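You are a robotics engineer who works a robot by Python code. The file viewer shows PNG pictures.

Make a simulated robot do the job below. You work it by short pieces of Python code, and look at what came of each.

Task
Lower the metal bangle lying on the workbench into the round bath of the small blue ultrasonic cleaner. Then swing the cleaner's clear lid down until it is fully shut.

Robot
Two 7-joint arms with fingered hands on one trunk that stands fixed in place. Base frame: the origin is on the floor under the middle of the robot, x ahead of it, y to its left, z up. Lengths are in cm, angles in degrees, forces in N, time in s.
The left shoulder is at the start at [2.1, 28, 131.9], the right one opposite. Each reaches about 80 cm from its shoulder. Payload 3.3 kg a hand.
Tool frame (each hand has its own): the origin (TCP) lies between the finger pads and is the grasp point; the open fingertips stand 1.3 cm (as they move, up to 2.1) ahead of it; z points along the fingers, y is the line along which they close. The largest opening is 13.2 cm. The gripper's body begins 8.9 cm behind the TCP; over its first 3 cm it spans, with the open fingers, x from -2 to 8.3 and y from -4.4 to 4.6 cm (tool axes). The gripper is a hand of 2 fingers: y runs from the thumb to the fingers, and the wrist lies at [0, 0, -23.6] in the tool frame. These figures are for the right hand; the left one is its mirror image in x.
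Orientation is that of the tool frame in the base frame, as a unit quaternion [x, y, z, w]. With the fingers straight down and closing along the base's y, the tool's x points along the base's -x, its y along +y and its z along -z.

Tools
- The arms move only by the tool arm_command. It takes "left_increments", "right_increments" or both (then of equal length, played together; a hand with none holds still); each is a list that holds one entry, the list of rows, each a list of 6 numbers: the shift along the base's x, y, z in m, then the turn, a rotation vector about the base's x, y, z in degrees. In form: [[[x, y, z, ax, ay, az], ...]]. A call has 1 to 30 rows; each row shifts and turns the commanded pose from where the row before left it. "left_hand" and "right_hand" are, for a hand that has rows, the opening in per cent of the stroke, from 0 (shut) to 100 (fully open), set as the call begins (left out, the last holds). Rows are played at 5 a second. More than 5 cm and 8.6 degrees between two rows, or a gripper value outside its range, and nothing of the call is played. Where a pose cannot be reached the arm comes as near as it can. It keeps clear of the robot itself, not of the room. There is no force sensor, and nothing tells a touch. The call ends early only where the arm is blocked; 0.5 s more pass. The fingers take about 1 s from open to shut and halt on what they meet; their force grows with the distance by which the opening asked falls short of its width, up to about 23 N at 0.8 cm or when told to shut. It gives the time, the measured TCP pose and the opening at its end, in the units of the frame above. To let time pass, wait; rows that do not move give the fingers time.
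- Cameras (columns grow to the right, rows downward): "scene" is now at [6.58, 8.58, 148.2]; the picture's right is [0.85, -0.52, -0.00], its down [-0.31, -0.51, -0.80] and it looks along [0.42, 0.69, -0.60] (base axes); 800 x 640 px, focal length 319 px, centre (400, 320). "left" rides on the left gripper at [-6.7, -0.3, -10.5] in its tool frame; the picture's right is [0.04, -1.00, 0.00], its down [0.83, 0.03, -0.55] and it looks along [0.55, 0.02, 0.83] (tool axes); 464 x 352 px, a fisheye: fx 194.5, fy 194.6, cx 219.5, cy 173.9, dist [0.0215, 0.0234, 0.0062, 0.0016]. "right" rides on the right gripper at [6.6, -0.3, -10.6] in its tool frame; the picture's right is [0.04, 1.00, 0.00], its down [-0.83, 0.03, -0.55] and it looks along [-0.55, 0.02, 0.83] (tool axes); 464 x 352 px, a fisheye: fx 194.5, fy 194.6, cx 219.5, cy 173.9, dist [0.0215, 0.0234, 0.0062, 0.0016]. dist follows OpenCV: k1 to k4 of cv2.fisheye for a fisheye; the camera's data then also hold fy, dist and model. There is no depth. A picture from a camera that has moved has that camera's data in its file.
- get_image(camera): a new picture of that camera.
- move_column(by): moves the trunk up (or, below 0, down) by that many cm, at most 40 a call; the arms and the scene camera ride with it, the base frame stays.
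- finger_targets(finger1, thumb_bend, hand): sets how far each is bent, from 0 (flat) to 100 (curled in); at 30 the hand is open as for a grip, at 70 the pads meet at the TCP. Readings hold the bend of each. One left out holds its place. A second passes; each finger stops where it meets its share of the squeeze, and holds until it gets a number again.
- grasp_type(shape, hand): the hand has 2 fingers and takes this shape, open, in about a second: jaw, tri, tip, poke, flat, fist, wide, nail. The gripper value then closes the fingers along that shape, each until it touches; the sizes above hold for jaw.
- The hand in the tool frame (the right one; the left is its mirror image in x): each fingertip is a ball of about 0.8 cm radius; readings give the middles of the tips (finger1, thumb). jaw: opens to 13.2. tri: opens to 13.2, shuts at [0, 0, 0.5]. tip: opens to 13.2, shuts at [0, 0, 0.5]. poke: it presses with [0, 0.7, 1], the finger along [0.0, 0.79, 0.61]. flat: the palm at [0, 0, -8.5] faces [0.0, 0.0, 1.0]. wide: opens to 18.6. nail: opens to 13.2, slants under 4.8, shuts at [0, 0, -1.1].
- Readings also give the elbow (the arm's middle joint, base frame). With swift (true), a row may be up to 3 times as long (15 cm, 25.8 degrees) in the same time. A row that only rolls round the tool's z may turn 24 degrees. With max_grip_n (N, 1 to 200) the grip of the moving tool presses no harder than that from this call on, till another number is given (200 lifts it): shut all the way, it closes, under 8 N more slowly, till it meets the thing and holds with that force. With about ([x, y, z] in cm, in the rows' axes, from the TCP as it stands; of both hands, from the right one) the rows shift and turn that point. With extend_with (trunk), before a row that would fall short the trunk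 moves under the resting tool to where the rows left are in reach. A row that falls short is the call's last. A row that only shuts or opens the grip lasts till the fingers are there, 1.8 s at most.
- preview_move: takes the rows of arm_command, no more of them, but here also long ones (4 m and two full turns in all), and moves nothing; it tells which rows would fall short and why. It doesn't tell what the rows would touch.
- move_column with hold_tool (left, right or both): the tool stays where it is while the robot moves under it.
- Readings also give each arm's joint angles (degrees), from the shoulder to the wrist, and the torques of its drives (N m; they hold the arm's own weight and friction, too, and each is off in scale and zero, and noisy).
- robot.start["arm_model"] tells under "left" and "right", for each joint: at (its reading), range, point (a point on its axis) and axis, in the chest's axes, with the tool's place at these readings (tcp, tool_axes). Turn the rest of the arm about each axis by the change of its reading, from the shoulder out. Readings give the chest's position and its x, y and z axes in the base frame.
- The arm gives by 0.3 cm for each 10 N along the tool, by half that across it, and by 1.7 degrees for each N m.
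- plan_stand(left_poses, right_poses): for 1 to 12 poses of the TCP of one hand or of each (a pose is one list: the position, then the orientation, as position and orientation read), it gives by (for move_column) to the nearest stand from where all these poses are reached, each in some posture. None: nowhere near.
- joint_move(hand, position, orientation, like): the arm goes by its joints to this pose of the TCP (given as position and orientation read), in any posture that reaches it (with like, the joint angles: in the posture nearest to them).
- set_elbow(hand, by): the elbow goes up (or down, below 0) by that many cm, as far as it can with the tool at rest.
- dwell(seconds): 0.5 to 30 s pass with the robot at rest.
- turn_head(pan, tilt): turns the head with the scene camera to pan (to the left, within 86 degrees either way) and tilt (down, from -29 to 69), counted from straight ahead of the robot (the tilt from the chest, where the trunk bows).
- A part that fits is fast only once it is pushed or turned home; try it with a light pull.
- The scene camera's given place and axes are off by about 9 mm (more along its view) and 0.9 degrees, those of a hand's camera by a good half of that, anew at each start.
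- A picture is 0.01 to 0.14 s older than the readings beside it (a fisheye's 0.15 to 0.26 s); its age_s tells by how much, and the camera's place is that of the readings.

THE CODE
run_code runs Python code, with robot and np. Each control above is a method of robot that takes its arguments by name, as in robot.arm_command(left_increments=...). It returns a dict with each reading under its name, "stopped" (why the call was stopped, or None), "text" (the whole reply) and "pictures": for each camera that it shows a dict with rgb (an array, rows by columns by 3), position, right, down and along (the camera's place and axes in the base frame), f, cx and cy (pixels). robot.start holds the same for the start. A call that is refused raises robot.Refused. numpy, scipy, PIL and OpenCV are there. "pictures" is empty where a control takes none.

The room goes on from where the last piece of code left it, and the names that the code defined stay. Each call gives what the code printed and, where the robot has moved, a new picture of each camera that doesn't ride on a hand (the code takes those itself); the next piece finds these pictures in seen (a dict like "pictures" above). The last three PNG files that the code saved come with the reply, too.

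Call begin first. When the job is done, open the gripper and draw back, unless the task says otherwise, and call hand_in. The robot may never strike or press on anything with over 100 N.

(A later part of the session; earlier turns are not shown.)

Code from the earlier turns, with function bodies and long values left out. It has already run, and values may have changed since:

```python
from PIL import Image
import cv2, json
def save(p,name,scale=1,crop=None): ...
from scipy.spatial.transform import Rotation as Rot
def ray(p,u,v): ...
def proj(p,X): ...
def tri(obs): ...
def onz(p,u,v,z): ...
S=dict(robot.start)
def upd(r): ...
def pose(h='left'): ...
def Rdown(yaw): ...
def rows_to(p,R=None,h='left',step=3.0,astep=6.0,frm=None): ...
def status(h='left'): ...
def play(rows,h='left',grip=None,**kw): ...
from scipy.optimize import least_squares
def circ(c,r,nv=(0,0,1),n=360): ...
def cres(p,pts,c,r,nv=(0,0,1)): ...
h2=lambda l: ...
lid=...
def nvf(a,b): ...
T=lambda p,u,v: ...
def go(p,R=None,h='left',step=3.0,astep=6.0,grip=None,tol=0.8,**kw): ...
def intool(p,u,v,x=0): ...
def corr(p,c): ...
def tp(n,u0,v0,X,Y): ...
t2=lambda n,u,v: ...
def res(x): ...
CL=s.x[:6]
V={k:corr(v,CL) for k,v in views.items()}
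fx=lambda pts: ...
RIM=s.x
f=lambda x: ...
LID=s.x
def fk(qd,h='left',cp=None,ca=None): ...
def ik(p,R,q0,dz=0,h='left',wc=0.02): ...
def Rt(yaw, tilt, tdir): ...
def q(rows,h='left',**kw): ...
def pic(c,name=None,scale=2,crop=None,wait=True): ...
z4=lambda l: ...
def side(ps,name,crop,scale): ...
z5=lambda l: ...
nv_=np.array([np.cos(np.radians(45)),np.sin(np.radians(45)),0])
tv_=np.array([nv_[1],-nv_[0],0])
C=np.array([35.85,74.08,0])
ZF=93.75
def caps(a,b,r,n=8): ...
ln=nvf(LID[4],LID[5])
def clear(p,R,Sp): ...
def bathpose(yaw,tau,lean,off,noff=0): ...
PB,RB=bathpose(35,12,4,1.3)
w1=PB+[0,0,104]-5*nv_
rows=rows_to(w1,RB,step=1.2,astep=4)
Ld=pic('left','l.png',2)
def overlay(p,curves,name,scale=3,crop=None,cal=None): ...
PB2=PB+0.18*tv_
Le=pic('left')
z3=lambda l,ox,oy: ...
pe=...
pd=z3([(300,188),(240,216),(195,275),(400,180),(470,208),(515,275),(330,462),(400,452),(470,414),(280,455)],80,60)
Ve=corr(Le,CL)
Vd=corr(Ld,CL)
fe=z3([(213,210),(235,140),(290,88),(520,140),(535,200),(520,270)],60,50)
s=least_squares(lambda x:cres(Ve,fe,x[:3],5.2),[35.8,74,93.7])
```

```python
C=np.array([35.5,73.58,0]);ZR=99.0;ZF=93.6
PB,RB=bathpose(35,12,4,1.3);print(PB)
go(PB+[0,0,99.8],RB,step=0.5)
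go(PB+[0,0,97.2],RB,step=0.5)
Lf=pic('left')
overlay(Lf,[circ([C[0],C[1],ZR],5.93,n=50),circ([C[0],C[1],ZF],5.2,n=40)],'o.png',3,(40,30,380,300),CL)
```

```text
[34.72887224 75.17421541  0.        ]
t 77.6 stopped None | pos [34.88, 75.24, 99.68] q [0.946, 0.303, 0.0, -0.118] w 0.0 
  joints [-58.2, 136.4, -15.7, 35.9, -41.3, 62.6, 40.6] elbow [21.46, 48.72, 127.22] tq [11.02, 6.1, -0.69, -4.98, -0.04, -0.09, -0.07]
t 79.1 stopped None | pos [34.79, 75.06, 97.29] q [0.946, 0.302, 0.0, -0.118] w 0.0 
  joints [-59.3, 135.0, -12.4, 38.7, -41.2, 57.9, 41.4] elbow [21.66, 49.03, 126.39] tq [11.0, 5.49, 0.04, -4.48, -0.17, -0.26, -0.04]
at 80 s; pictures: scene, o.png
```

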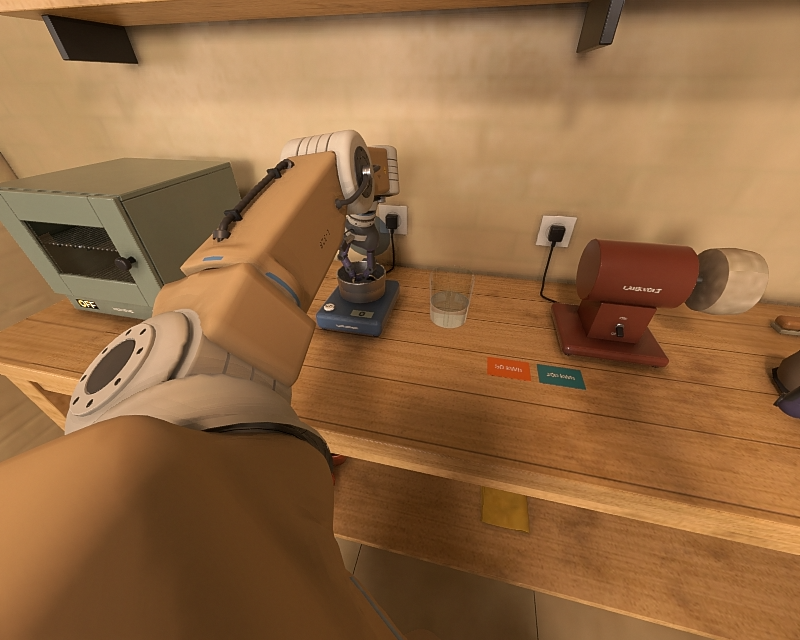

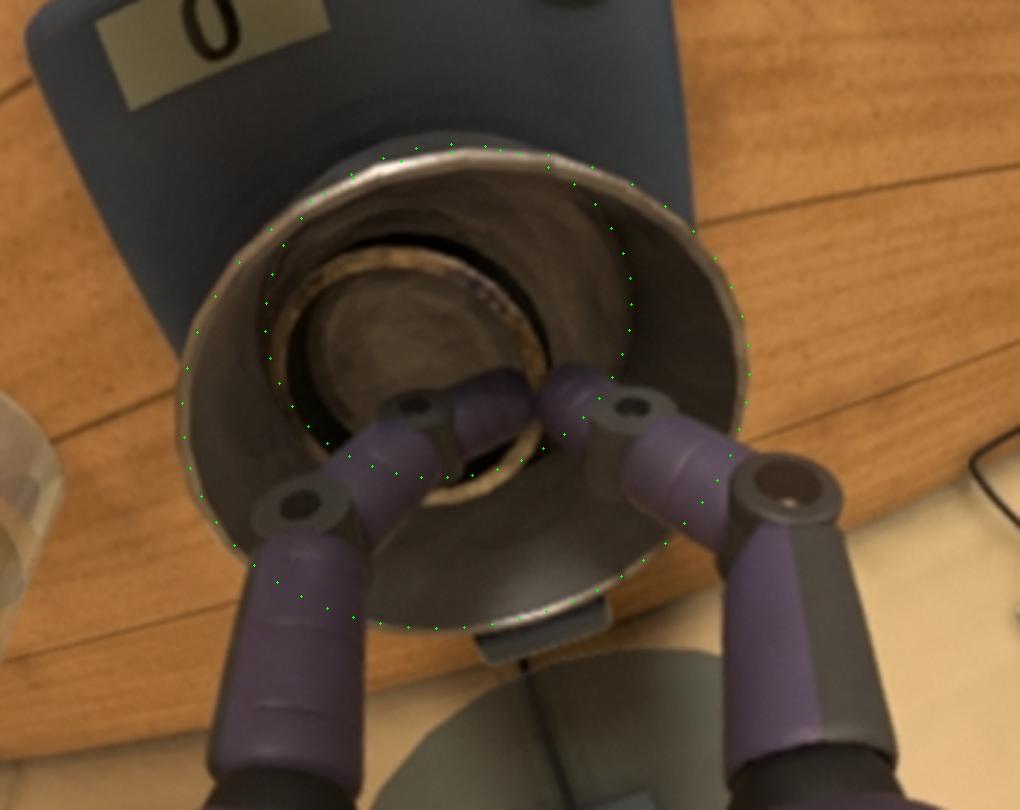

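```python
ims=[Lf]
for i in range(4):
    r=q([[0,0,-0.003,0,0,0],[0]*6])
    print(S['left_position'],S['left_fingertips'],S['left_gripper_width'],S['left_joint torques'],r['stopped'])
    ims.append(pic('left'))
    if r['stopped'] or S['left_joint torques'][0]<9.0:break
side([ims[0],ims[-2],ims[-1]],'l.png',(110,85,260,220),3)
```

```text
[34.71, 75.13, 97.1] [[0.06, 0.84, 0.47], [-0.01, -0.7, 0.41]] 0.0 [10.62, 6.14, -0.24, -4.44, -0.19, -0.17, -0.03] None
[34.7, 75.02, 96.69] [[0.06, 0.84, 0.47], [-0.01, -0.7, 0.41]] 0.0 [10.72, 5.54, -0.05, -4.31, -0.12, -0.26, -0.01] None
[34.73, 75.12, 96.29] [[0.06, 0.84, 0.47], [-0.01, -0.7, 0.41]] 0.0 [10.44, 5.21, -0.35, -4.79, -0.1, -0.18, -0.03] None
[34.71, 74.99, 96.15] [[0.05, 0.71, 0.41], [-0.01, -0.7, 0.41]] 0.0 [10.69, 5.18, -0.1, -4.39, -0.2, -0.24, -0.06] None
at 85 s; pictures: scene, l.png
```

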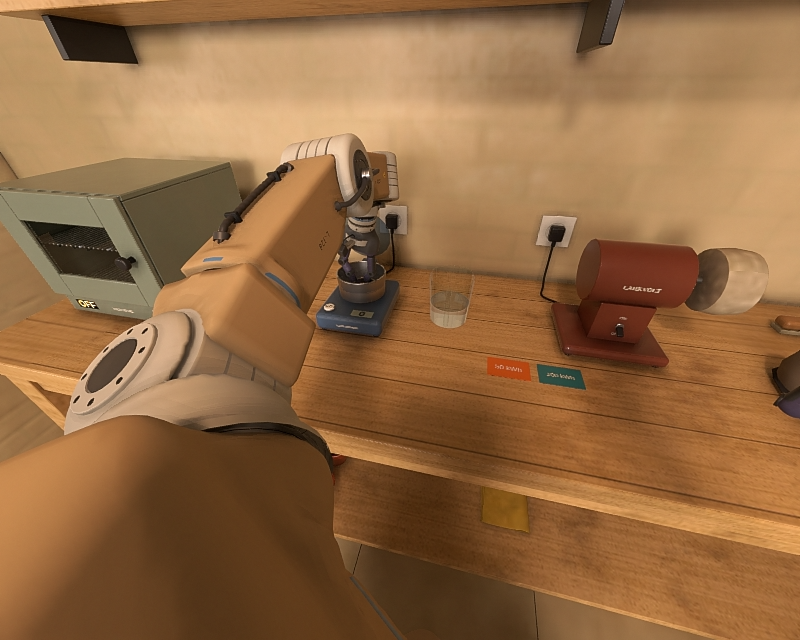

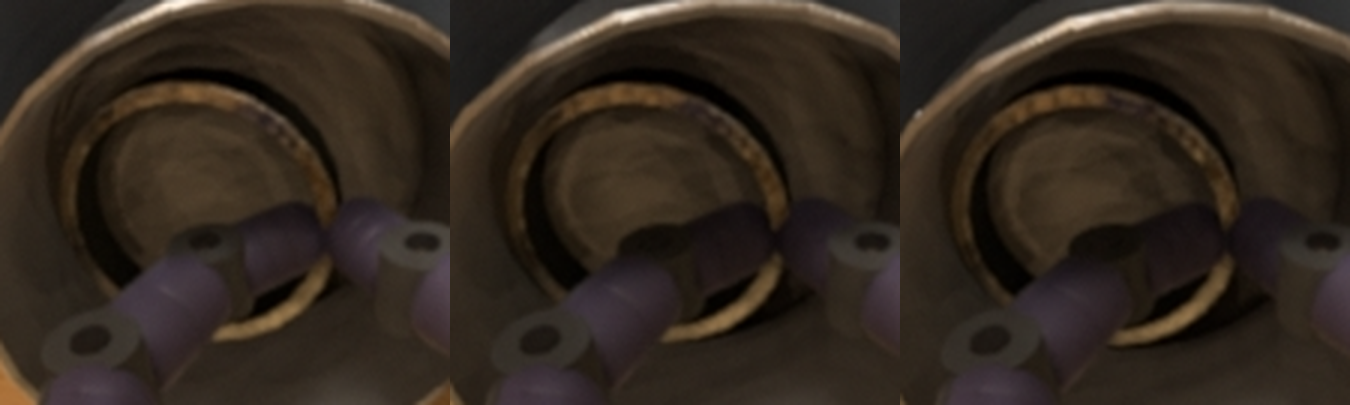

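```python
ims=[ims[-1]]
for i in range(3):
    r=q([[0,0,-0.003,0,0,0],[0]*6],max_grip_n=7)
    print(S['left_position'],S['left_fingertips'],S['left_gripper_width'],S['left_joint torques'],r['stopped'])
    ims.append(pic('left'))
    if r['stopped'] or S['left_joint torques'][0]<9.2:break
side([ims[0],ims[-2],ims[-1]],'l.png',(110,85,260,220),3)
save(ims[-1],'o.png',3,(40,30,380,300))
```

```text
[34.72, 75.03, 95.91] [[0.05, 0.71, 0.41], [0.05, -0.82, 0.51]] 0.06 [10.45, 5.9, -0.06, -4.31, -0.11, -0.16, -0.03] None
[34.87, 75.11, 95.62] [[0.06, 0.81, 0.51], [0.05, -0.82, 0.51]] 0.03 [10.87, 5.11, 0.04, -4.25, -0.14, -0.26, -0.02] None
[34.66, 75.04, 95.32] [[0.06, 0.81, 0.51], [0.05, -0.82, 0.51]] 0.03 [10.76, 5.03, -0.17, -4.16, -0.15, -0.21, -0.03] None
at 88 s; pictures: scene, l.png, o.png
```

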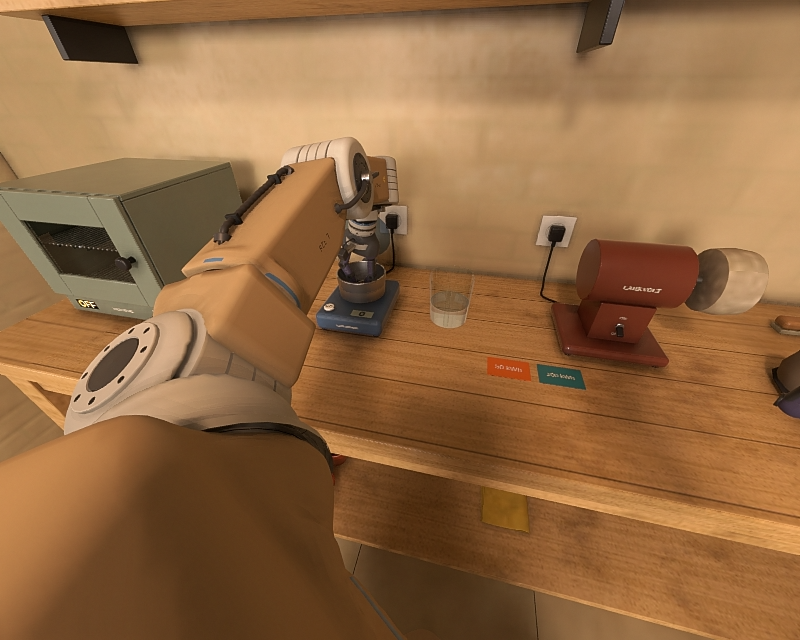

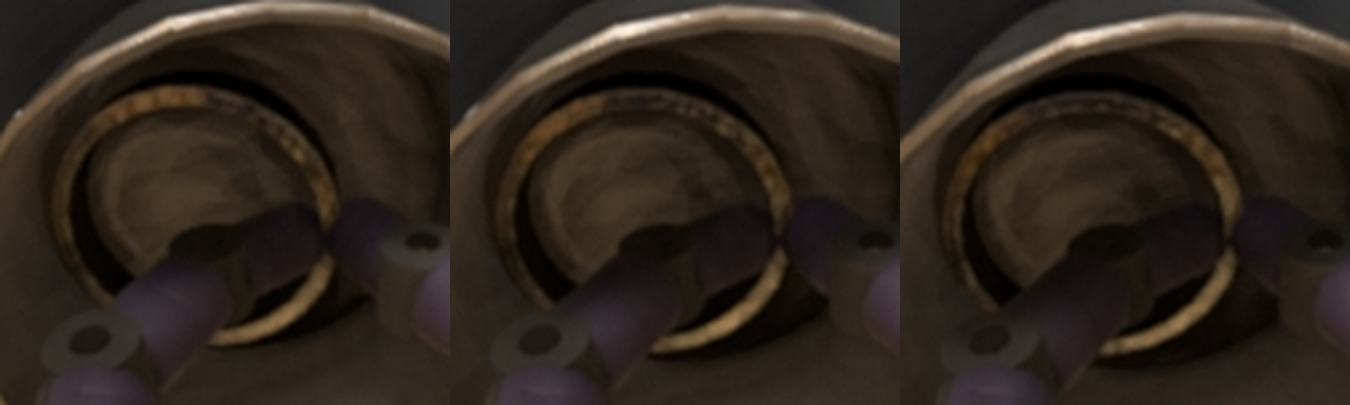

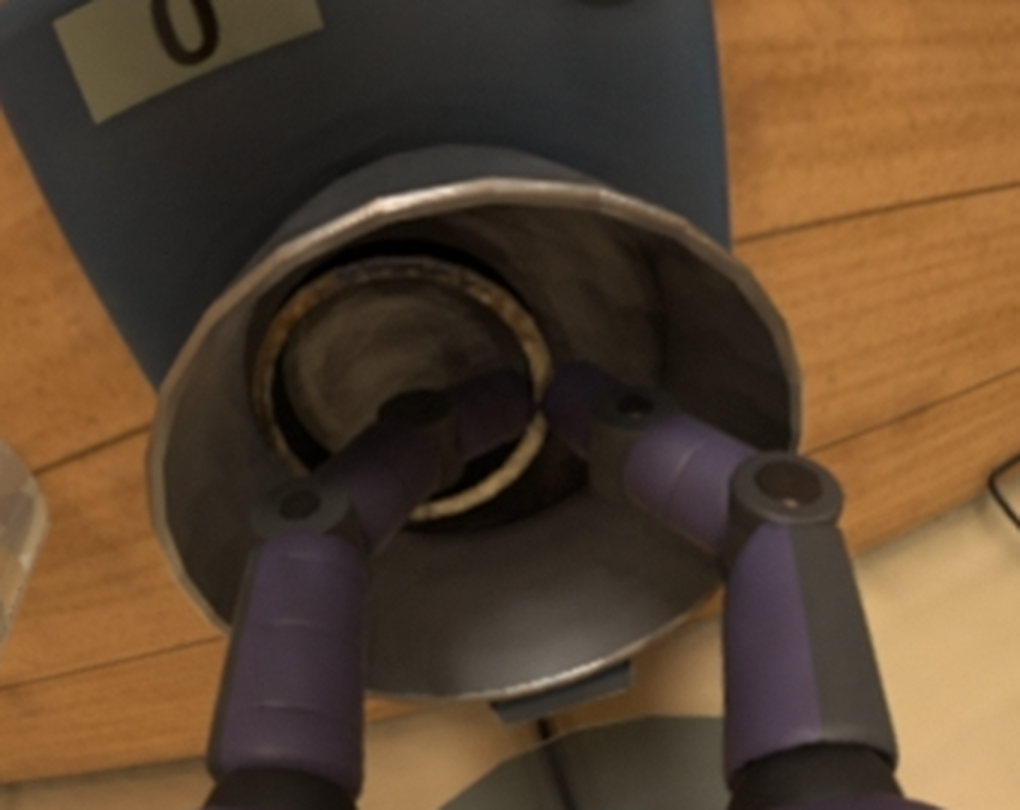

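```python
r=q([[0,0,-0.003,0,0,0],[0]*6]);status()
a=pic('left')
r=q([[0]*6]*4,left_hand=8);status()
b=pic('left')
go(PB+[0,0,98]+0.1*tv_,RB,step=0.6)
c=pic('left')
side([a,b,c],'l.png',(110,85,260,220),3)
go(PB+[0,0,102.5]-0.5*nv_,RB,step=0.9)
go(PB+[0,0,104]-5*nv_,RB,step=1.5)
Lg=pic('left','o.png',2)
```

```text
t 88.5 stopped None | pos [34.62, 75.07, 95.05] q [0.946, 0.302, 0.001, -0.117] w 0.03 
  joints [-61.3, 133.7, -9.6, 40.1, -40.1, 54.6, 42.8] elbow [21.27, 49.61, 125.28] tq [10.31, 5.0, 0.02, -4.16, -0.07, -0.21, 0.01]
t 90.8 stopped None | pos [34.61, 75.07, 95.09] q [0.946, 0.302, 0.0, -0.118] w 0.96 
  joints [-61.3, 133.7, -9.7, 40.1, -40.1, 54.6, 42.8] elbow [21.46, 49.47, 125.97] tq [9.83, 5.34, 0.09, -4.16, -0.05, -0.02, -0.03]
t 92.6 stopped None | pos [34.99, 75.07, 97.86] q [0.947, 0.302, 0.0, -0.111] w 0.96 
  joints [-60.1, 135.1, -13.5, 36.4, -39.8, 61.0, 41.8] elbow [21.55, 49.12, 126.17] tq [10.01, 5.95, -0.45, -4.79, -0.04, -0.09, 0.02]
t 94.7 stopped None | pos [34.34, 74.86, 102.59] q [0.946, 0.301, 0.0, -0.116] w 0.96 
  joints [-53.5, 137.9, -19.5, 37.6, -43.0, 64.9, 38.6] elbow [21.44, 48.32, 129.15] tq [10.01, 6.84, -0.69, -4.74, -0.09, -0.09, 0.0]
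t 96.5 stopped None | pos [31.09, 71.58, 103.76] q [0.946, 0.302, -0.002, -0.117] w 0.96 
  joints [-34.3, 137.9, -17.3, 60.3, -54.6, 48.9, 34.9] elbow [16.99, 48.1, 134.51] tq [9.02, 8.58, 1.01, -4.14, -0.08, -0.25, -0.02]
at 97 s; pictures: scene, l.png, o.png
```

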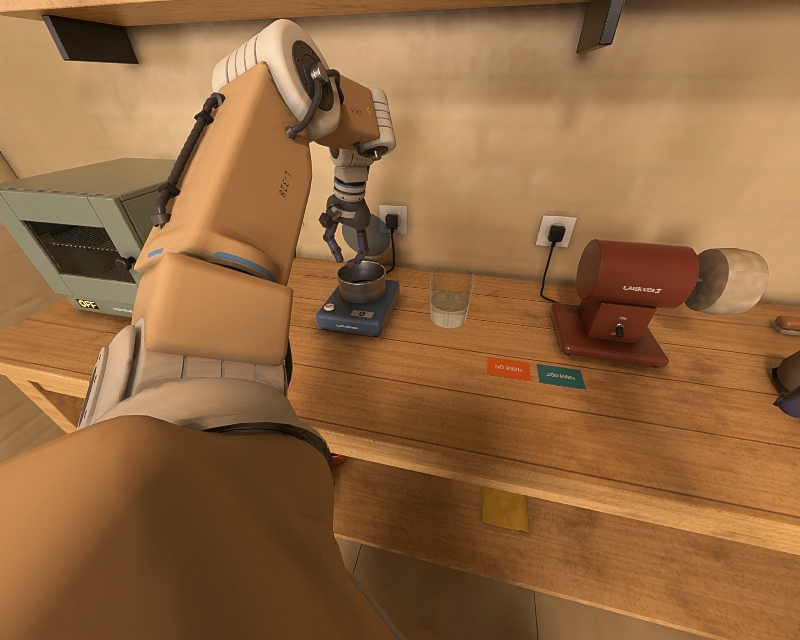

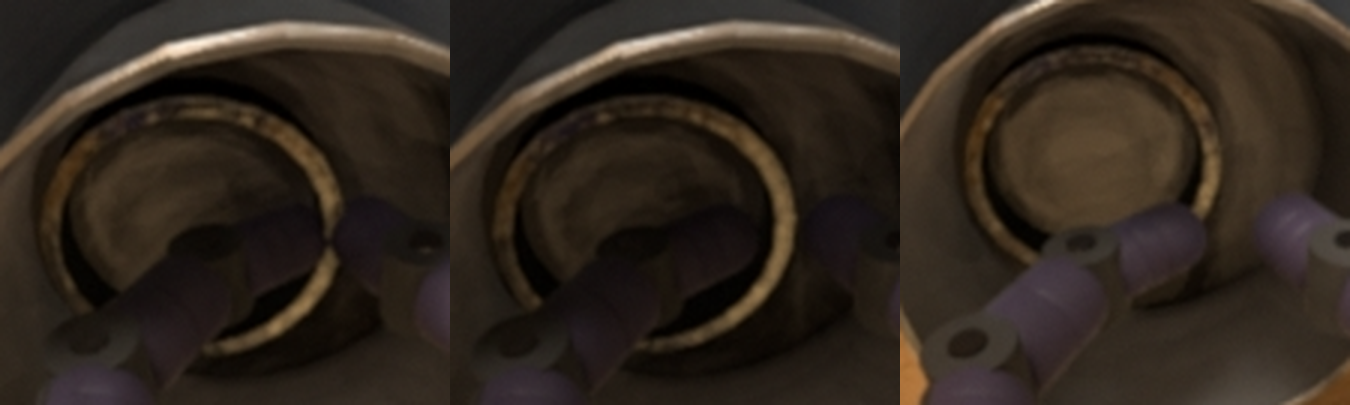

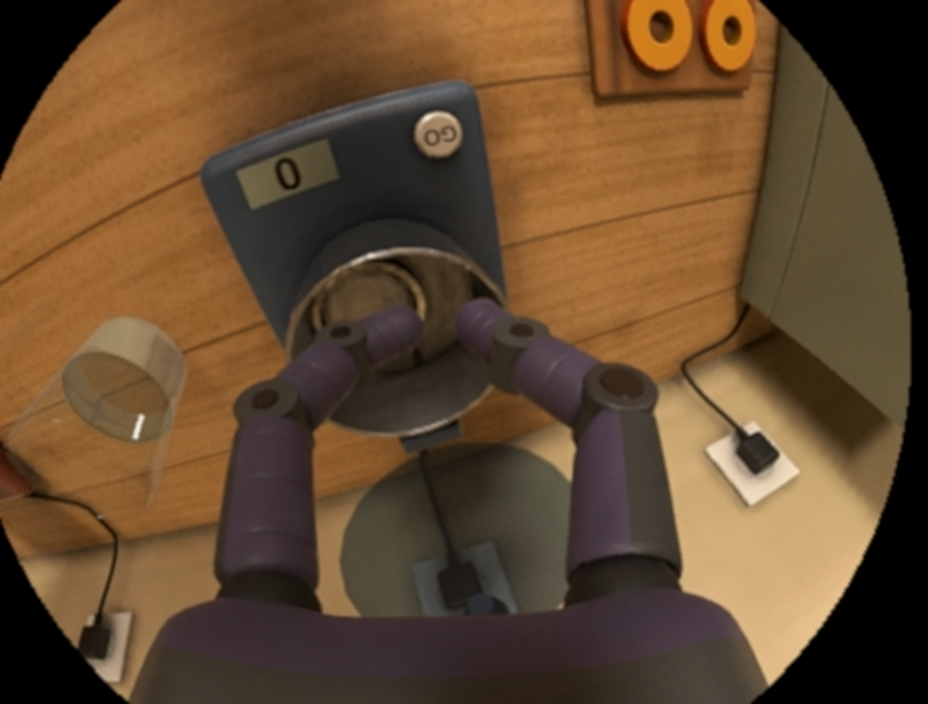

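```python
K=np.array([40.6,78.8,110.5])
cur=np.array(S['left_joint angles'])
for dz in (8,0,-6,-13):
  for tilt in (0,10,15,20,25,30):
    R=Rt(45,tilt,225);p=K-R.apply([0,0,.5])
    out=[]
    for sd in [cur,[69,53,19,26,-8,-84,-92],[100,50,-120,30,-50,50,0],[110,45,120,35,50,40,90]]:
        qq,e,m,pts=ik(p,R,np.array(sd,float),dz,wc=0.01)
        out.append(f"{e:.2f} {qq.round(0).astype(int).tolist()}" if e<0.6 else f"{e:.1f}")
    print(dz,tilt,' | '.join(out))
for tilt in (0,10,15,20,25):
    R=Rt(45,tilt,225);p=K-R.apply([0,0,.5])
    print(tilt,robot.plan_stand(left_poses=[list(map(float,np.r_[p,R.as_quat()]))])['text'])
```

```text
8 0 5.7 | 4.5 | 5.9 | 5.5
8 10 3.4 | 2.1 | 3.3 | 3.1
8 15 2.3 | 0.9 | 2.0 | 1.9
8 20 1.2 | 0.00 [59, 50, 27, 25, -5, -77, -95] | 0.7 | 0.7
8 25 0.18 [-66, 125, -8, 46, -7, 33, 72] | 0.00 [48, 52, 31, 35, -35, -74, -67] | 0.00 [93, 58, -132, 19, -49, 29, 26] | 0.00 [98, 51, 136, 27, 44, 29, 125]
8 30 0.00 [-60, 121, -3, 53, -15, 22, 63] | 0.00 [39, 51, 36, 45, -43, -71, -57] | 0.00 [83, 70, -87, 35, -57, -4, 10] | 0.00 [97, 42, 116, 41, 50, 6, 133]
0 0 4.6 | 4.3 | 6.6 | 5.1
0 10 2.2 | 1.9 | 4.0 | 2.7
0 15 1.0 | 0.7 | 2.7 | 1.5
0 20 0.00 [-63, 128, -17, 31, -1, 55, 79] | 0.00 [70, 54, 19, 27, -19, -85, -82] | 1.3 | 0.26 [113, 52, 147, 26, 30, 53, 108]
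0 25 0.00 [-52, 127, -11, 46, -19, 40, 63] | 0.00 [62, 56, 24, 33, -45, -82, -59] | 0.01 [106, 54, -147, 15, -56, 39, 24] | 0.00 [114, 48, 128, 32, 47, 36, 123]
0 30 0.00 [-44, 121, -2, 54, -32, 25, 51] | 0.00 [52, 54, 34, 45, -52, -82, -52] | 0.00 [106, 68, -101, 32, -67, -4, 7] | 0.00 [113, 40, 114, 46, 51, 17, 126]
-6 0 4.7 | 4.7 | 7.4 | 5.1
-6 10 2.2 | 2.2 | 4.8 | 2.7
-6 15 1.0 | 1.0 | 3.5 | 1.5
-6 20 0.00 [-59, 130, -22, 25, 1, 65, 82] | 0.00 [83, 54, 9, 24, -8, -90, -92] | 2.1 | 0.30 [122, 51, 147, 25, 24, 62, 102]
-6 25 0.00 [-46, 130, -16, 42, -22, 48, 62] | 0.00 [78, 58, 14, 28, -46, -86, -59] | 0.8 | 0.00 [124, 48, 130, 32, 42, 47, 117]
-6 30 0.00 [-39, 125, -2, 49, -40, 31, 46] | 0.00 [67, 57, 26, 39, -57, -87, -49] | 0.00 [120, 59, -127, 21, -70, 12, 8] | 0.00 [123, 40, 113, 44, 51, 27, 123]
-13 0 5.5 | 5.5 | 8.7 | 5.7
-13 10 3.0 | 3.0 | 6.0 | 3.2
-13 15 1.8 | 1.8 | 4.7 | 2.0
-13 20 0.56 [-58, 130, -22, 12, 0, 77, 81] | 0.56 [104, 53, -9, 12, 0, -89, -99] | 3.4 | 0.8
-13 25 0.00 [-44, 135, -29, 34, -5, 62, 76] | 0.00 [94, 57, 3, 24, -29, -92, -74] | 2.1 | 0.00 [133, 48, 139, 27, 25, 63, 103]
-13 30 0.00 [-37, 132, -10, 41, -39, 45, 47] | 0.00 [90, 59, 7, 28, -55, -89, -51] | 0.7 | 0.00 [134, 43, 119, 36, 47, 44, 121]
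0 by: None
10 by: None
15 by: None
20 by: None
25 by: None
at 97 s; pictures: scene
```

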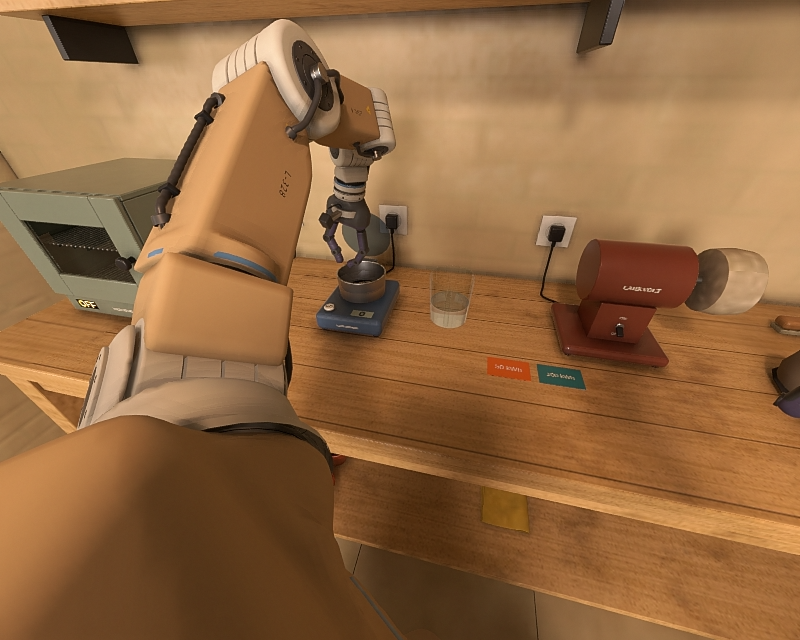

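```python
RL=Rt(45,26,225)
pre=K-RL.apply([0,0,.5])
go(pre-11*nv_+[0,0,-1],RL,step=1.5,astep=4)
r=q([[0]*6]*4,left_hand=100)
r=upd(robot.move_column(by=9,hold_tool='left'));status();print(S['chest position'])
Lh=pic('left','l.png',2)
print(robot.preview_move(left_increments=[rows_to(pre,RL,step=1)])['text'])
go(pre-6*nv_+[0,0,0.5],RL,step=1.2)
Li=pic('left','o.png',2)
```

```text
t 98.8 stopped None | pos [32.76, 70.96, 110.07] q [0.901, 0.372, 0.206, -0.087] w 0.96 
  joints [3.1, 131.5, -19.4, 84.2, -54.8, 24.8, 49.0] elbow [4.8, 50.4, 137.69] tq [5.04, 10.86, 4.13, -3.18, 0.44, -0.33, 0.02]
t 102.8 stopped None | pos [32.77, 71.0, 110.07] q [0.901, 0.371, 0.206, -0.087] w 13.21 
  joints [1.5, 122.0, -22.8, 90.4, -49.7, 12.0, 51.8] elbow [4.31, 53.12, 142.29] tq [5.23, 12.19, 4.53, -2.42, 0.31, -0.19, -0.05]
[0.49, 0.4, 127.49]
every row is in reach
left fingertips at the last pose, as now bent (base frame): [[45.8, 73.5, 110.5], [35.2, 84.0, 110.6]]
t 104.8 stopped None | pos [36.2, 74.4, 111.33] q [0.901, 0.371, 0.205, -0.087] w 13.21 
  joints [-16.0, 123.5, -12.9, 72.5, -46.6, 22.0, 48.0] elbow [9.35, 52.65, 141.6] tq [7.03, 11.19, 3.6, -3.07, 0.41, -0.34, 0.0]
at 105 s; pictures: scene, l.png, o.png
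```

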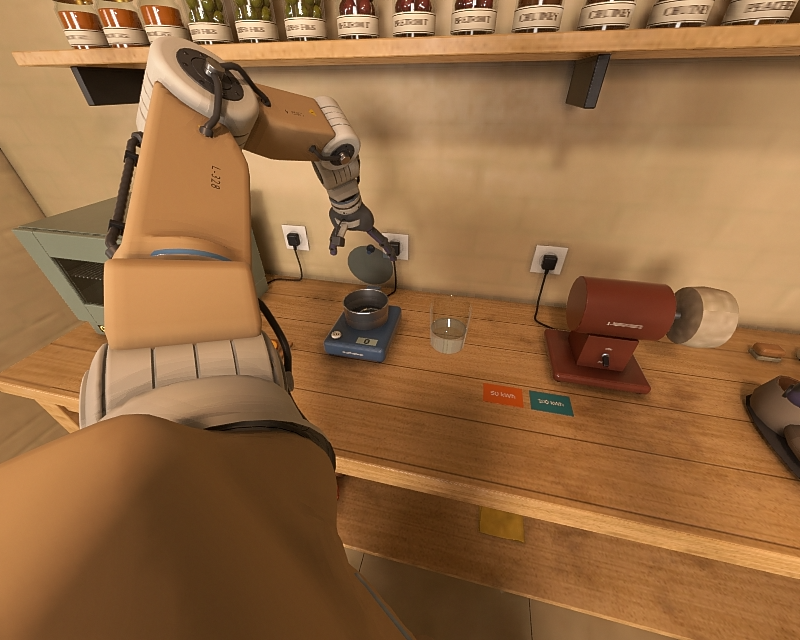

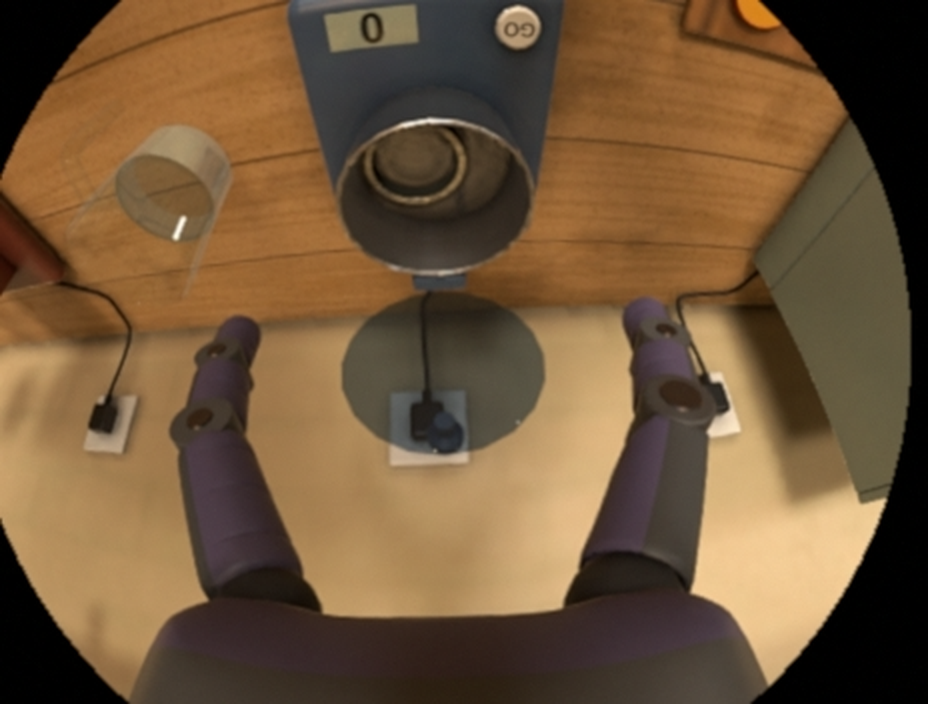

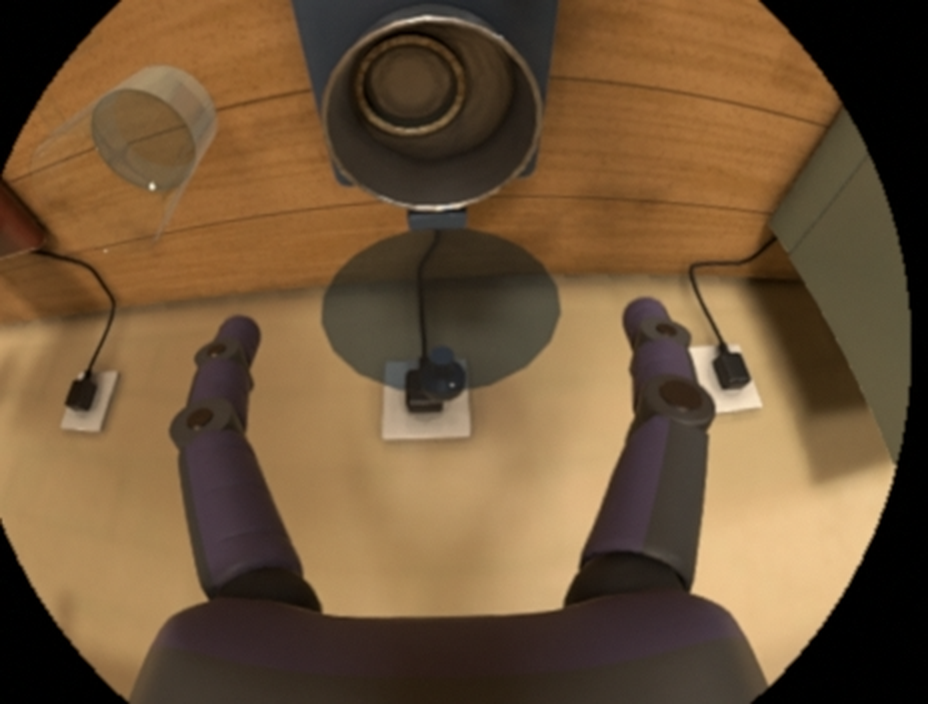

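```python
go(pre-6*nv_+4*tv_+[0,0,0.5],RL,step=1.2)
Lj=pic('left')
go(pre-6*nv_-4*tv_+[0,0,0.5],RL,step=1.5)
Lk=pic('left')
go(pre-6*nv_+[0,0,0.5],RL,step=1.2)
tiles=[];offs=[]
for p in (Lh,Li,Lj,Lk):
    u,v=proj(corr(p,CL),K)[0].round().astype(int);offs.append((u-25,v-28))
    tiles.append(cv2.resize(np.asarray(p['rgb']).astype(np.uint8)[v-28:v+22,u-25:u+25],(400,400),interpolation=cv2.INTER_CUBIC))
t=np.vstack([np.hstack(tiles[:2]),np.hstack(tiles[2:])]).astype(float)
Image.fromarray((255*(t/255)**.7).astype(np.uint8)).save('t.png');print(offs)
```

```text
t 106.5 stopped None | pos [38.88, 71.61, 111.71] q [0.898, 0.376, 0.211, -0.089] w 13.21 
  joints [-20.5, 126.0, -7.0, 75.4, -47.1, 19.7, 54.2] elbow [10.71, 51.55, 142.49] tq [7.98, 10.27, 3.55, -3.26, 0.39, -0.23, -0.08]
t 108.5 stopped None | pos [33.55, 77.12, 111.37] q [0.9, 0.376, 0.207, -0.082] w 13.21 
  joints [-11.7, 120.9, -18.0, 68.1, -46.5, 24.7, 42.2] elbow [8.01, 53.65, 140.8] tq [5.63, 13.15, 4.22, -2.92, 0.41, -0.34, 0.01]
t 110.3 stopped None | pos [35.97, 74.43, 111.28] q [0.901, 0.372, 0.207, -0.087] w 13.21 
  joints [-15.7, 123.0, -12.5, 72.4, -47.1, 21.5, 47.4] elbow [9.25, 52.57, 141.62] tq [7.03, 11.73, 3.54, -2.87, 0.33, -0.33, -0.04]
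[(np.int64(199), np.int64(191)), (np.int64(198), np.int64(163)), (np.int64(238), np.int64(160)), (np.int64(159), np.int64(165))]
at 110 s; pictures: scene, t.png
```

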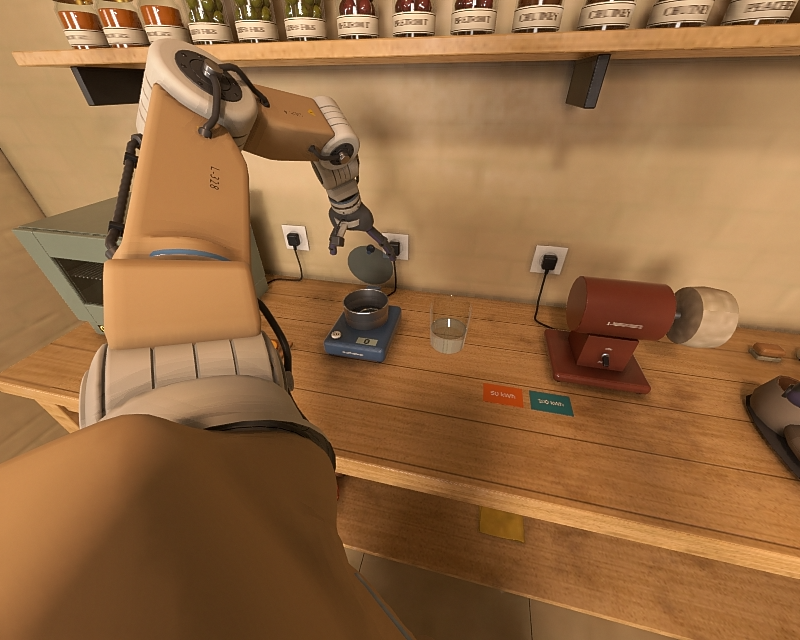

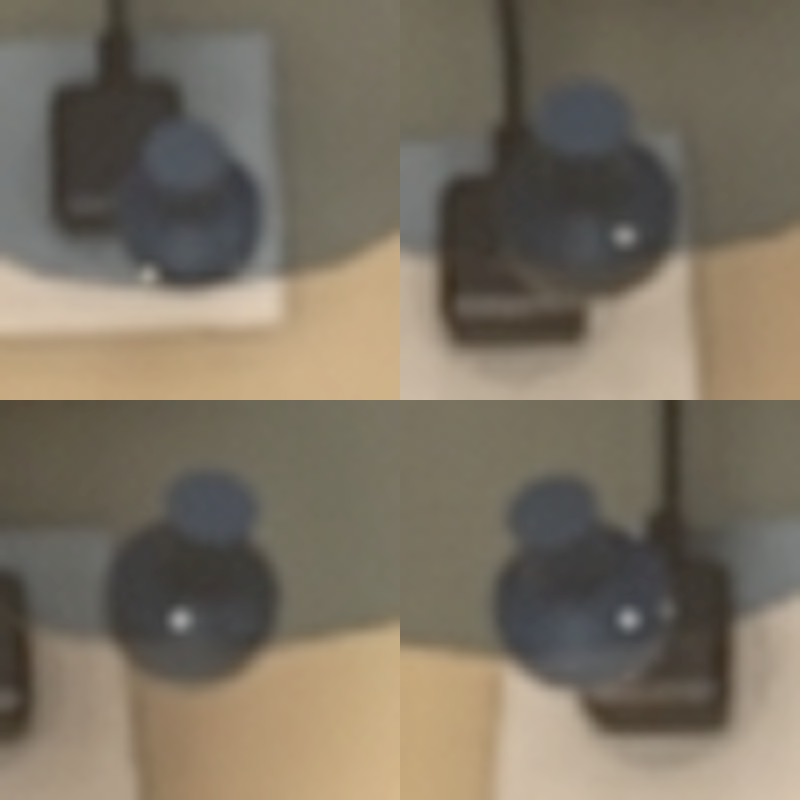

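```python
ps=[corr(p,CL) for p in (Lh,Li,Lj,Lk)]
def ob(l): return [(p,o[0]+(x+.5)/8-.5,o[1]+(y+.5)/8-.5) for p,o,(x,y) in zip(ps,offs,l)]
ball=ob([(189,215),(188,208),(193,202),(182,204)]);foot=ob([(184,153),(184,117),(212,108),(153,112)])
print('ball',tri(ball),tri(ball[1:]),tri(ball+[(V['L5'],398/2-.25,555/2-.25)]))
print('foot',tri(foot),tri(foot+[(V['L5'],420/2-.25,544/2-.25)]))
Kb=tri(ball)[0];print('radius',172/8/2/194.5*np.linalg.norm(Kb-ps[2]['position']))
hh=lambda l:[((u+.5)/2-.5,(v+.5)/2-.5) for u,v in l]
rim2=[(ps[0],hh([(435,122),(338,195),(533,190),(437,273),(365,143),(505,143)])),(ps[1],hh([(432,18),(326,112),(542,110),(435,209),(358,45),(508,45)]))]
s=least_squares(lambda x:np.concatenate([cres(p,pts,x[:3],5.93) for p,pts in rim2]),RIM[:3]);print('rim',s.x.round(2),s.fun.round(1));RIM2=s.x
lid2=[(ps[0],hh([(342,372),(545,368),(440,292),(440,452),(370,313),(512,311),(375,435),(510,434)])),(ps[1],hh([(322,310),(560,306),(440,228),(395,385),(490,383),(355,251),(525,250)])),(V['L5'],fx(lid['L5'][1]))]
s=least_squares(lambda x:np.concatenate([cres(p,pts,x[:3],x[3],nvf(x[4],x[5])) for p,pts in lid2]),LID);print('lid',s.x.round(2),s.fun.round(1));LID2=s.x
print('hinge block',tri([(ps[0],*hh([(440,282)])[0]),(ps[1],*hh([(437,220)])[0]),(V['L5'],160+258/6,130+493/6)]))
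```

```text
ball (array([ 40.44,  78.39, 110.38]), [0.06, 0.05, 0.03, 0.03]) (array([ 40.47,  78.44, 110.34]), [0.04, 0.03, 0.02]) (array([ 40.69,  78.63, 110.32]), [0.06, 0.09, 0.14, 0.14, 0.35])
foot (array([ 39.24,  77.2 , 110.03]), [0.06, 0.08, 0.04, 0.04]) (array([ 39.42,  77.4 , 110.  ]), [0.09, 0.09, 0.15, 0.17, 0.41])
radius 1.0712330409394344
rim [35.52 73.69 98.69] [ 0.3 -0.8  0.5  0.2 -1.8  0.2  0.2  1.2 -0.9 -0.8  0.3 -0. ]
lid [ 39.84  77.89 105.76   6.39  43.99   9.79] [ 0.4 -0.4 -0.1 -1.   2.1  0.1  0.8  0.1 -0.2  0.3  0.3 -1.6 -0.9  2.
  0.5 -0.  -4.2  0.2  2.3 -1.2  1.8]
hinge block (array([40.81, 78.87, 98.52]), [0.2, 0.17, 0.37])
at 110 s; pictures: none, as the robot has not moved
```

```python
K=np.array([40.5,78.45,110.33])
pre=K+0.1*nv_-RL.apply([0,0,.45])
print(robot.preview_move(left_increments=[rows_to(pre,RL,step=1)])['text'])
go(pre,RL,step=0.8)
a=pic('left')
e=pre-pose()[0];print(e)
r=q([list(np.r_[e/100,0,0,0])]+[[0]*6]*5,left_hand=45);status();print(S['left_fingertips'])
b=pic('left')
side([a,b],'l.png',(130,100,310,220),4)
p0,R_=pose();print(proj(corr(b,CL),[p0+R_.apply([0,0,.45]),K]))
```

```text
every row is in reach
left fingertips at the last pose, as now bent (base frame): [[46.0, 73.4, 110.4], [35.4, 83.8, 110.4]]
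t 113.0 stopped None | pos [40.53, 78.33, 110.86] q [0.9, 0.371, 0.209, -0.089] w 13.21 
  joints [-42.8, 126.6, -4.1, 46.5, -37.0, 37.5, 49.1] elbow [16.02, 51.48, 138.25] tq [9.01, 8.85, 1.82, -4.08, 0.31, -0.28, -0.04]
[-0.08877817  0.03122183 -0.10554268]
t 115.2 stopped None | pos [40.6, 78.36, 110.84] q [0.901, 0.371, 0.208, -0.088] w 6.1 
  joints [-42.8, 126.5, -4.1, 46.6, -37.0, 37.3, 49.1] elbow [16.05, 51.36, 137.93] tq [8.88, 9.22, 2.03, -4.08, 0.34, -0.3, -0.04]
[[-0.02, 3.39, 0.47], [0.03, -4.35, 0.47]]
[[219.88454736 162.36292082]
 [221.60948765 159.38452282]]
at 116 s; pictures: scene, l.png
```

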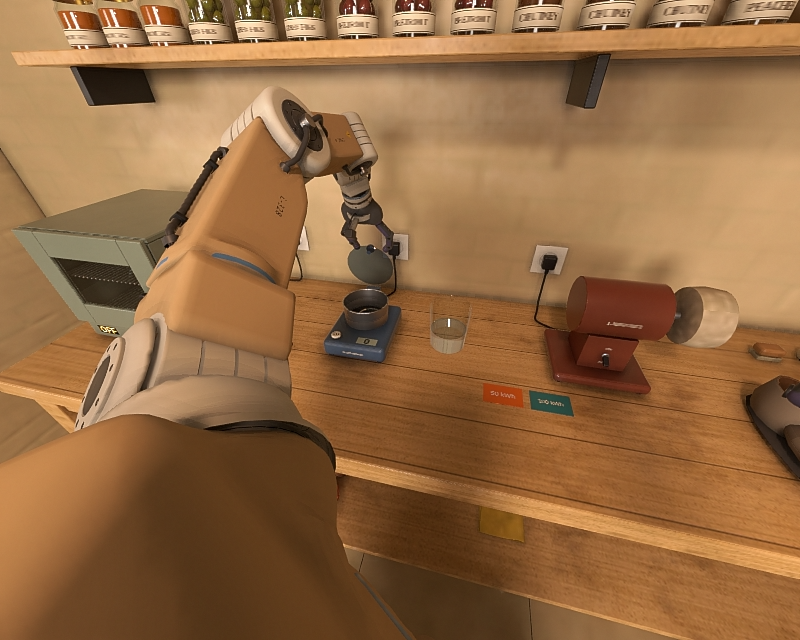

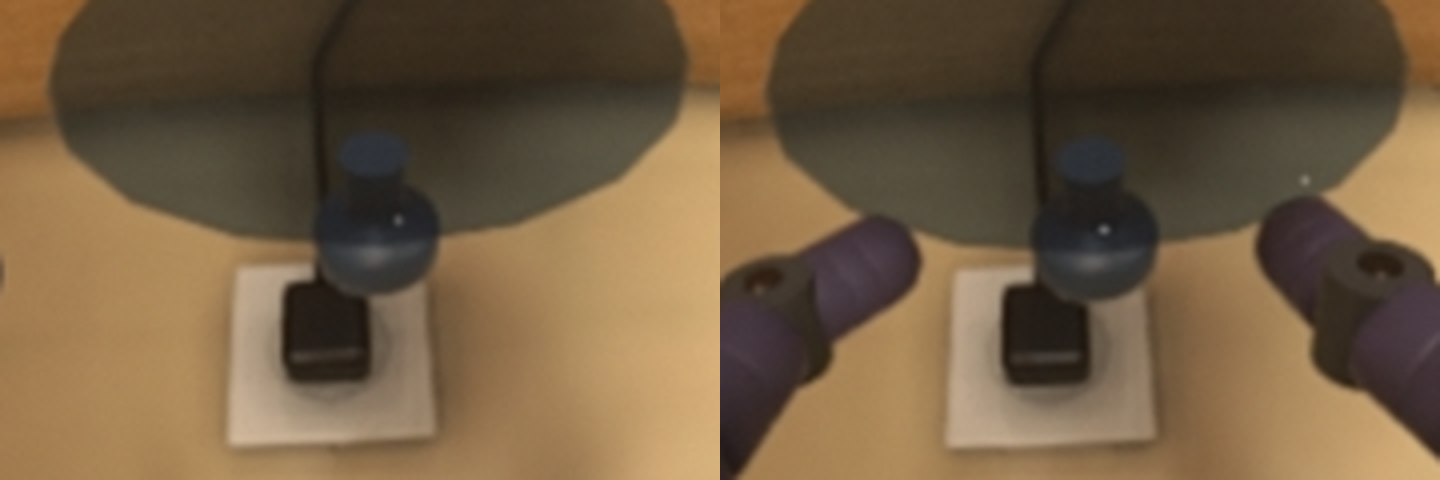

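```python
bc=corr(b,CL)
X,e=tri(ball+[(bc,130+375.5/4-.5,100+240.5/4-.5)]*2);print(X,e)
p0,R_=pose()
o,d=ray(bc,130+375.5/4-.5,100+240.5/4-.5);Xb=o+d*((X-o)@d)
kt=R_.inv().apply(Xb-p0);print('knob in tool',kt)
d=R_.apply(kt-np.array([0,0,.35]));print(d)
r=q([list(np.r_[d/100,0,0,0])]+[[0]*6]*3,left_hand=26);status();print(S['left_fingertips'])
a=pic('left')
r=q([[0]*6]*8,left_hand=0,max_grip_n=6);status();print(S['left_fingertips'])
b=pic('left')
side([a,b],'l.png',(130,100,310,220),4)
```

```text
[ 40.43  78.44 110.38] [0.1, 0.01, 0.06, 0.05, 0.08, 0.08]
knob in tool [-0.24806309 -0.25478246  0.37860616]
[-0.3290806   0.03299089 -0.13373583]
t 116.9 stopped None | pos [40.06, 78.41, 110.62] q [0.899, 0.375, 0.209, -0.087] w 3.33 
  joints [-41.7, 125.9, -4.4, 47.4, -37.4, 36.8, 48.8] elbow [15.71, 51.72, 138.2] tq [8.5, 9.91, 2.1, -4.1, 0.42, -0.3, 0.01]
[[-0.02, 2.34, 0.56], [0.05, -2.67, 0.55]]
t 119.7 stopped None | pos [40.09, 78.4, 110.61] q [0.899, 0.375, 0.209, -0.087] w 1.83 
  joints [-41.7, 125.9, -4.3, 47.4, -37.4, 36.7, 48.8] elbow [15.71, 51.72, 138.2] tq [8.88, 9.47, 1.84, -4.39, 0.27, -0.43, -0.03]
[[-0.01, 1.74, 0.44], [-0.01, -1.74, 0.37]]
at 120 s; pictures: scene, l.png
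```

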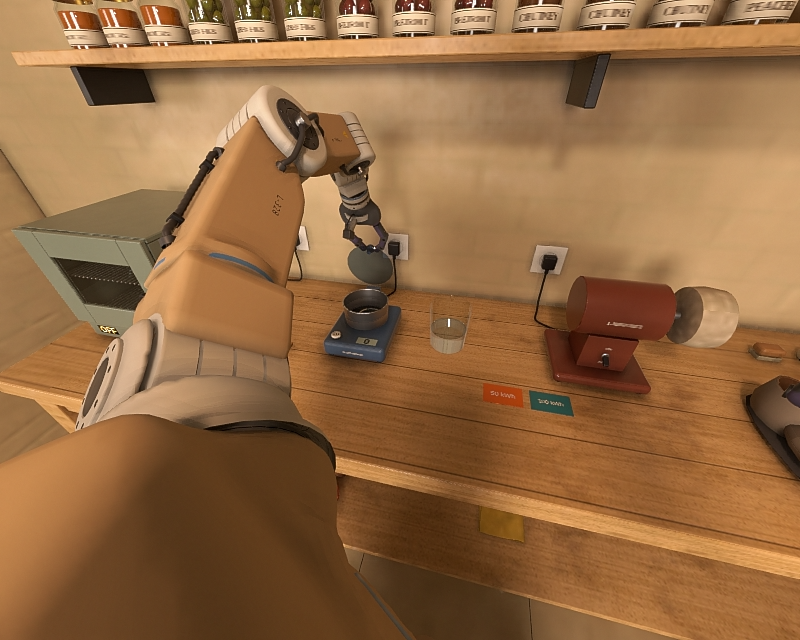

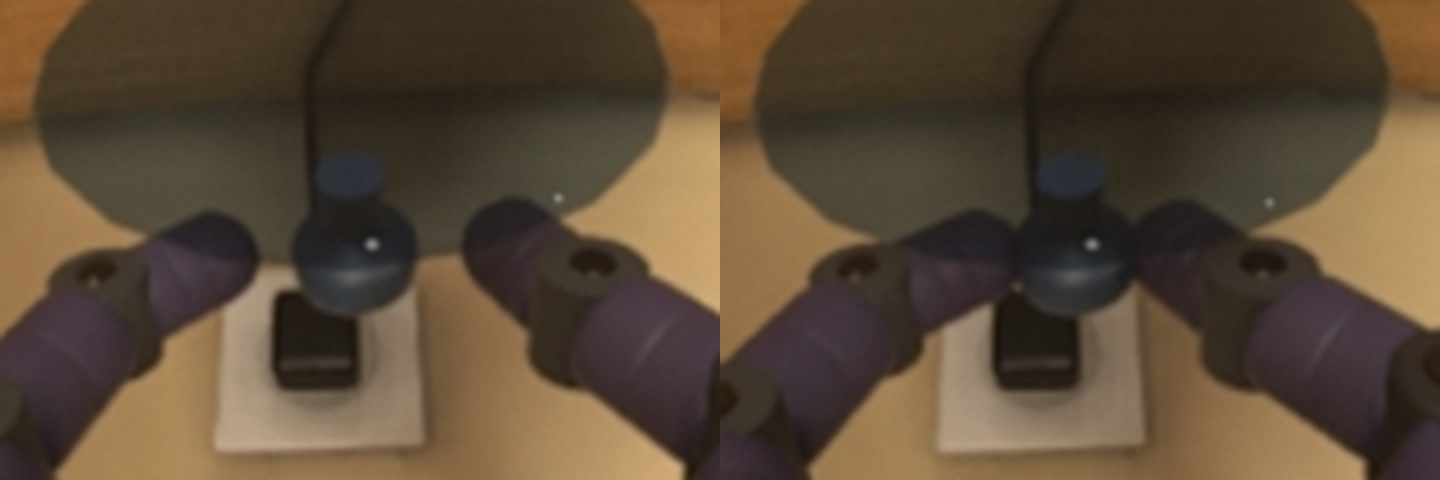

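```python
K=np.array([40.43,78.44,110.38])
H=np.array([35.5,73.65,99.1])+7.05*nv_
axis=np.cross([0,0,1.],-nv_)
def kn(a): return H+Rot.from_rotvec(axis*np.radians(a)).apply(K-H)
print(kn(0),kn(40),kn(80))
def arc(a0,a1,st=2.5):
    A=np.linspace(a0,a1,int(np.ceil(abs(a1-a0)/st))+1)
    return [list(map(float,np.r_[(kn(y)-kn(x))/100,0,0,0])) for x,y in zip(A[:-1],A[1:])]
print(robot.preview_move(left_increments=[arc(0,82,3)])['text'])
Pstart=pose()[0]
play(arc(0,15));a=pic('left');print(pose()[0]-Pstart-(kn(15)-K))
play(arc(15,32));b=pic('left');print(pose()[0]-Pstart-(kn(32)-K))
side([a,b],'l.png',(130,60,310,220),4)
P5=pic('scene','s.png',6,(300,220,430,370))
```

```text
[ 40.43  78.44 110.38] [ 35.33228879  73.34228879 107.62725799] [ 32.6783903  70.6883903 100.8845172]
every row is in reach
left fingertips at the last pose, as now bent (base frame): [[33.7, 69.6, 100.2], [31.3, 71.9, 100.3]]
t 121.9 stopped None | pos [38.05, 76.33, 110.18] q [0.899, 0.374, 0.21, -0.087] w 1.73 
  joints [-27.6, 123.0, -7.5, 62.5, -43.0, 25.9, 47.4] elbow [12.07, 52.51, 140.01] tq [7.39, 11.67, 3.48, -3.82, 0.43, -0.2, -0.03]
[0.0501205  0.0001205  0.00014749]
t 124.7 stopped None | pos [35.97, 74.21, 108.88] q [0.899, 0.374, 0.21, -0.087] w 1.75 
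  joints [-15.6, 119.8, -12.2, 75.0, -46.3, 16.9, 48.0] elbow [8.88, 53.43, 139.81] tq [5.94, 12.12, 4.0, -3.23, 0.36, -0.35, -0.06]
[0.08771361 0.02771361 0.0877719 ]
at 126 s; pictures: scene, l.png, s.png
```

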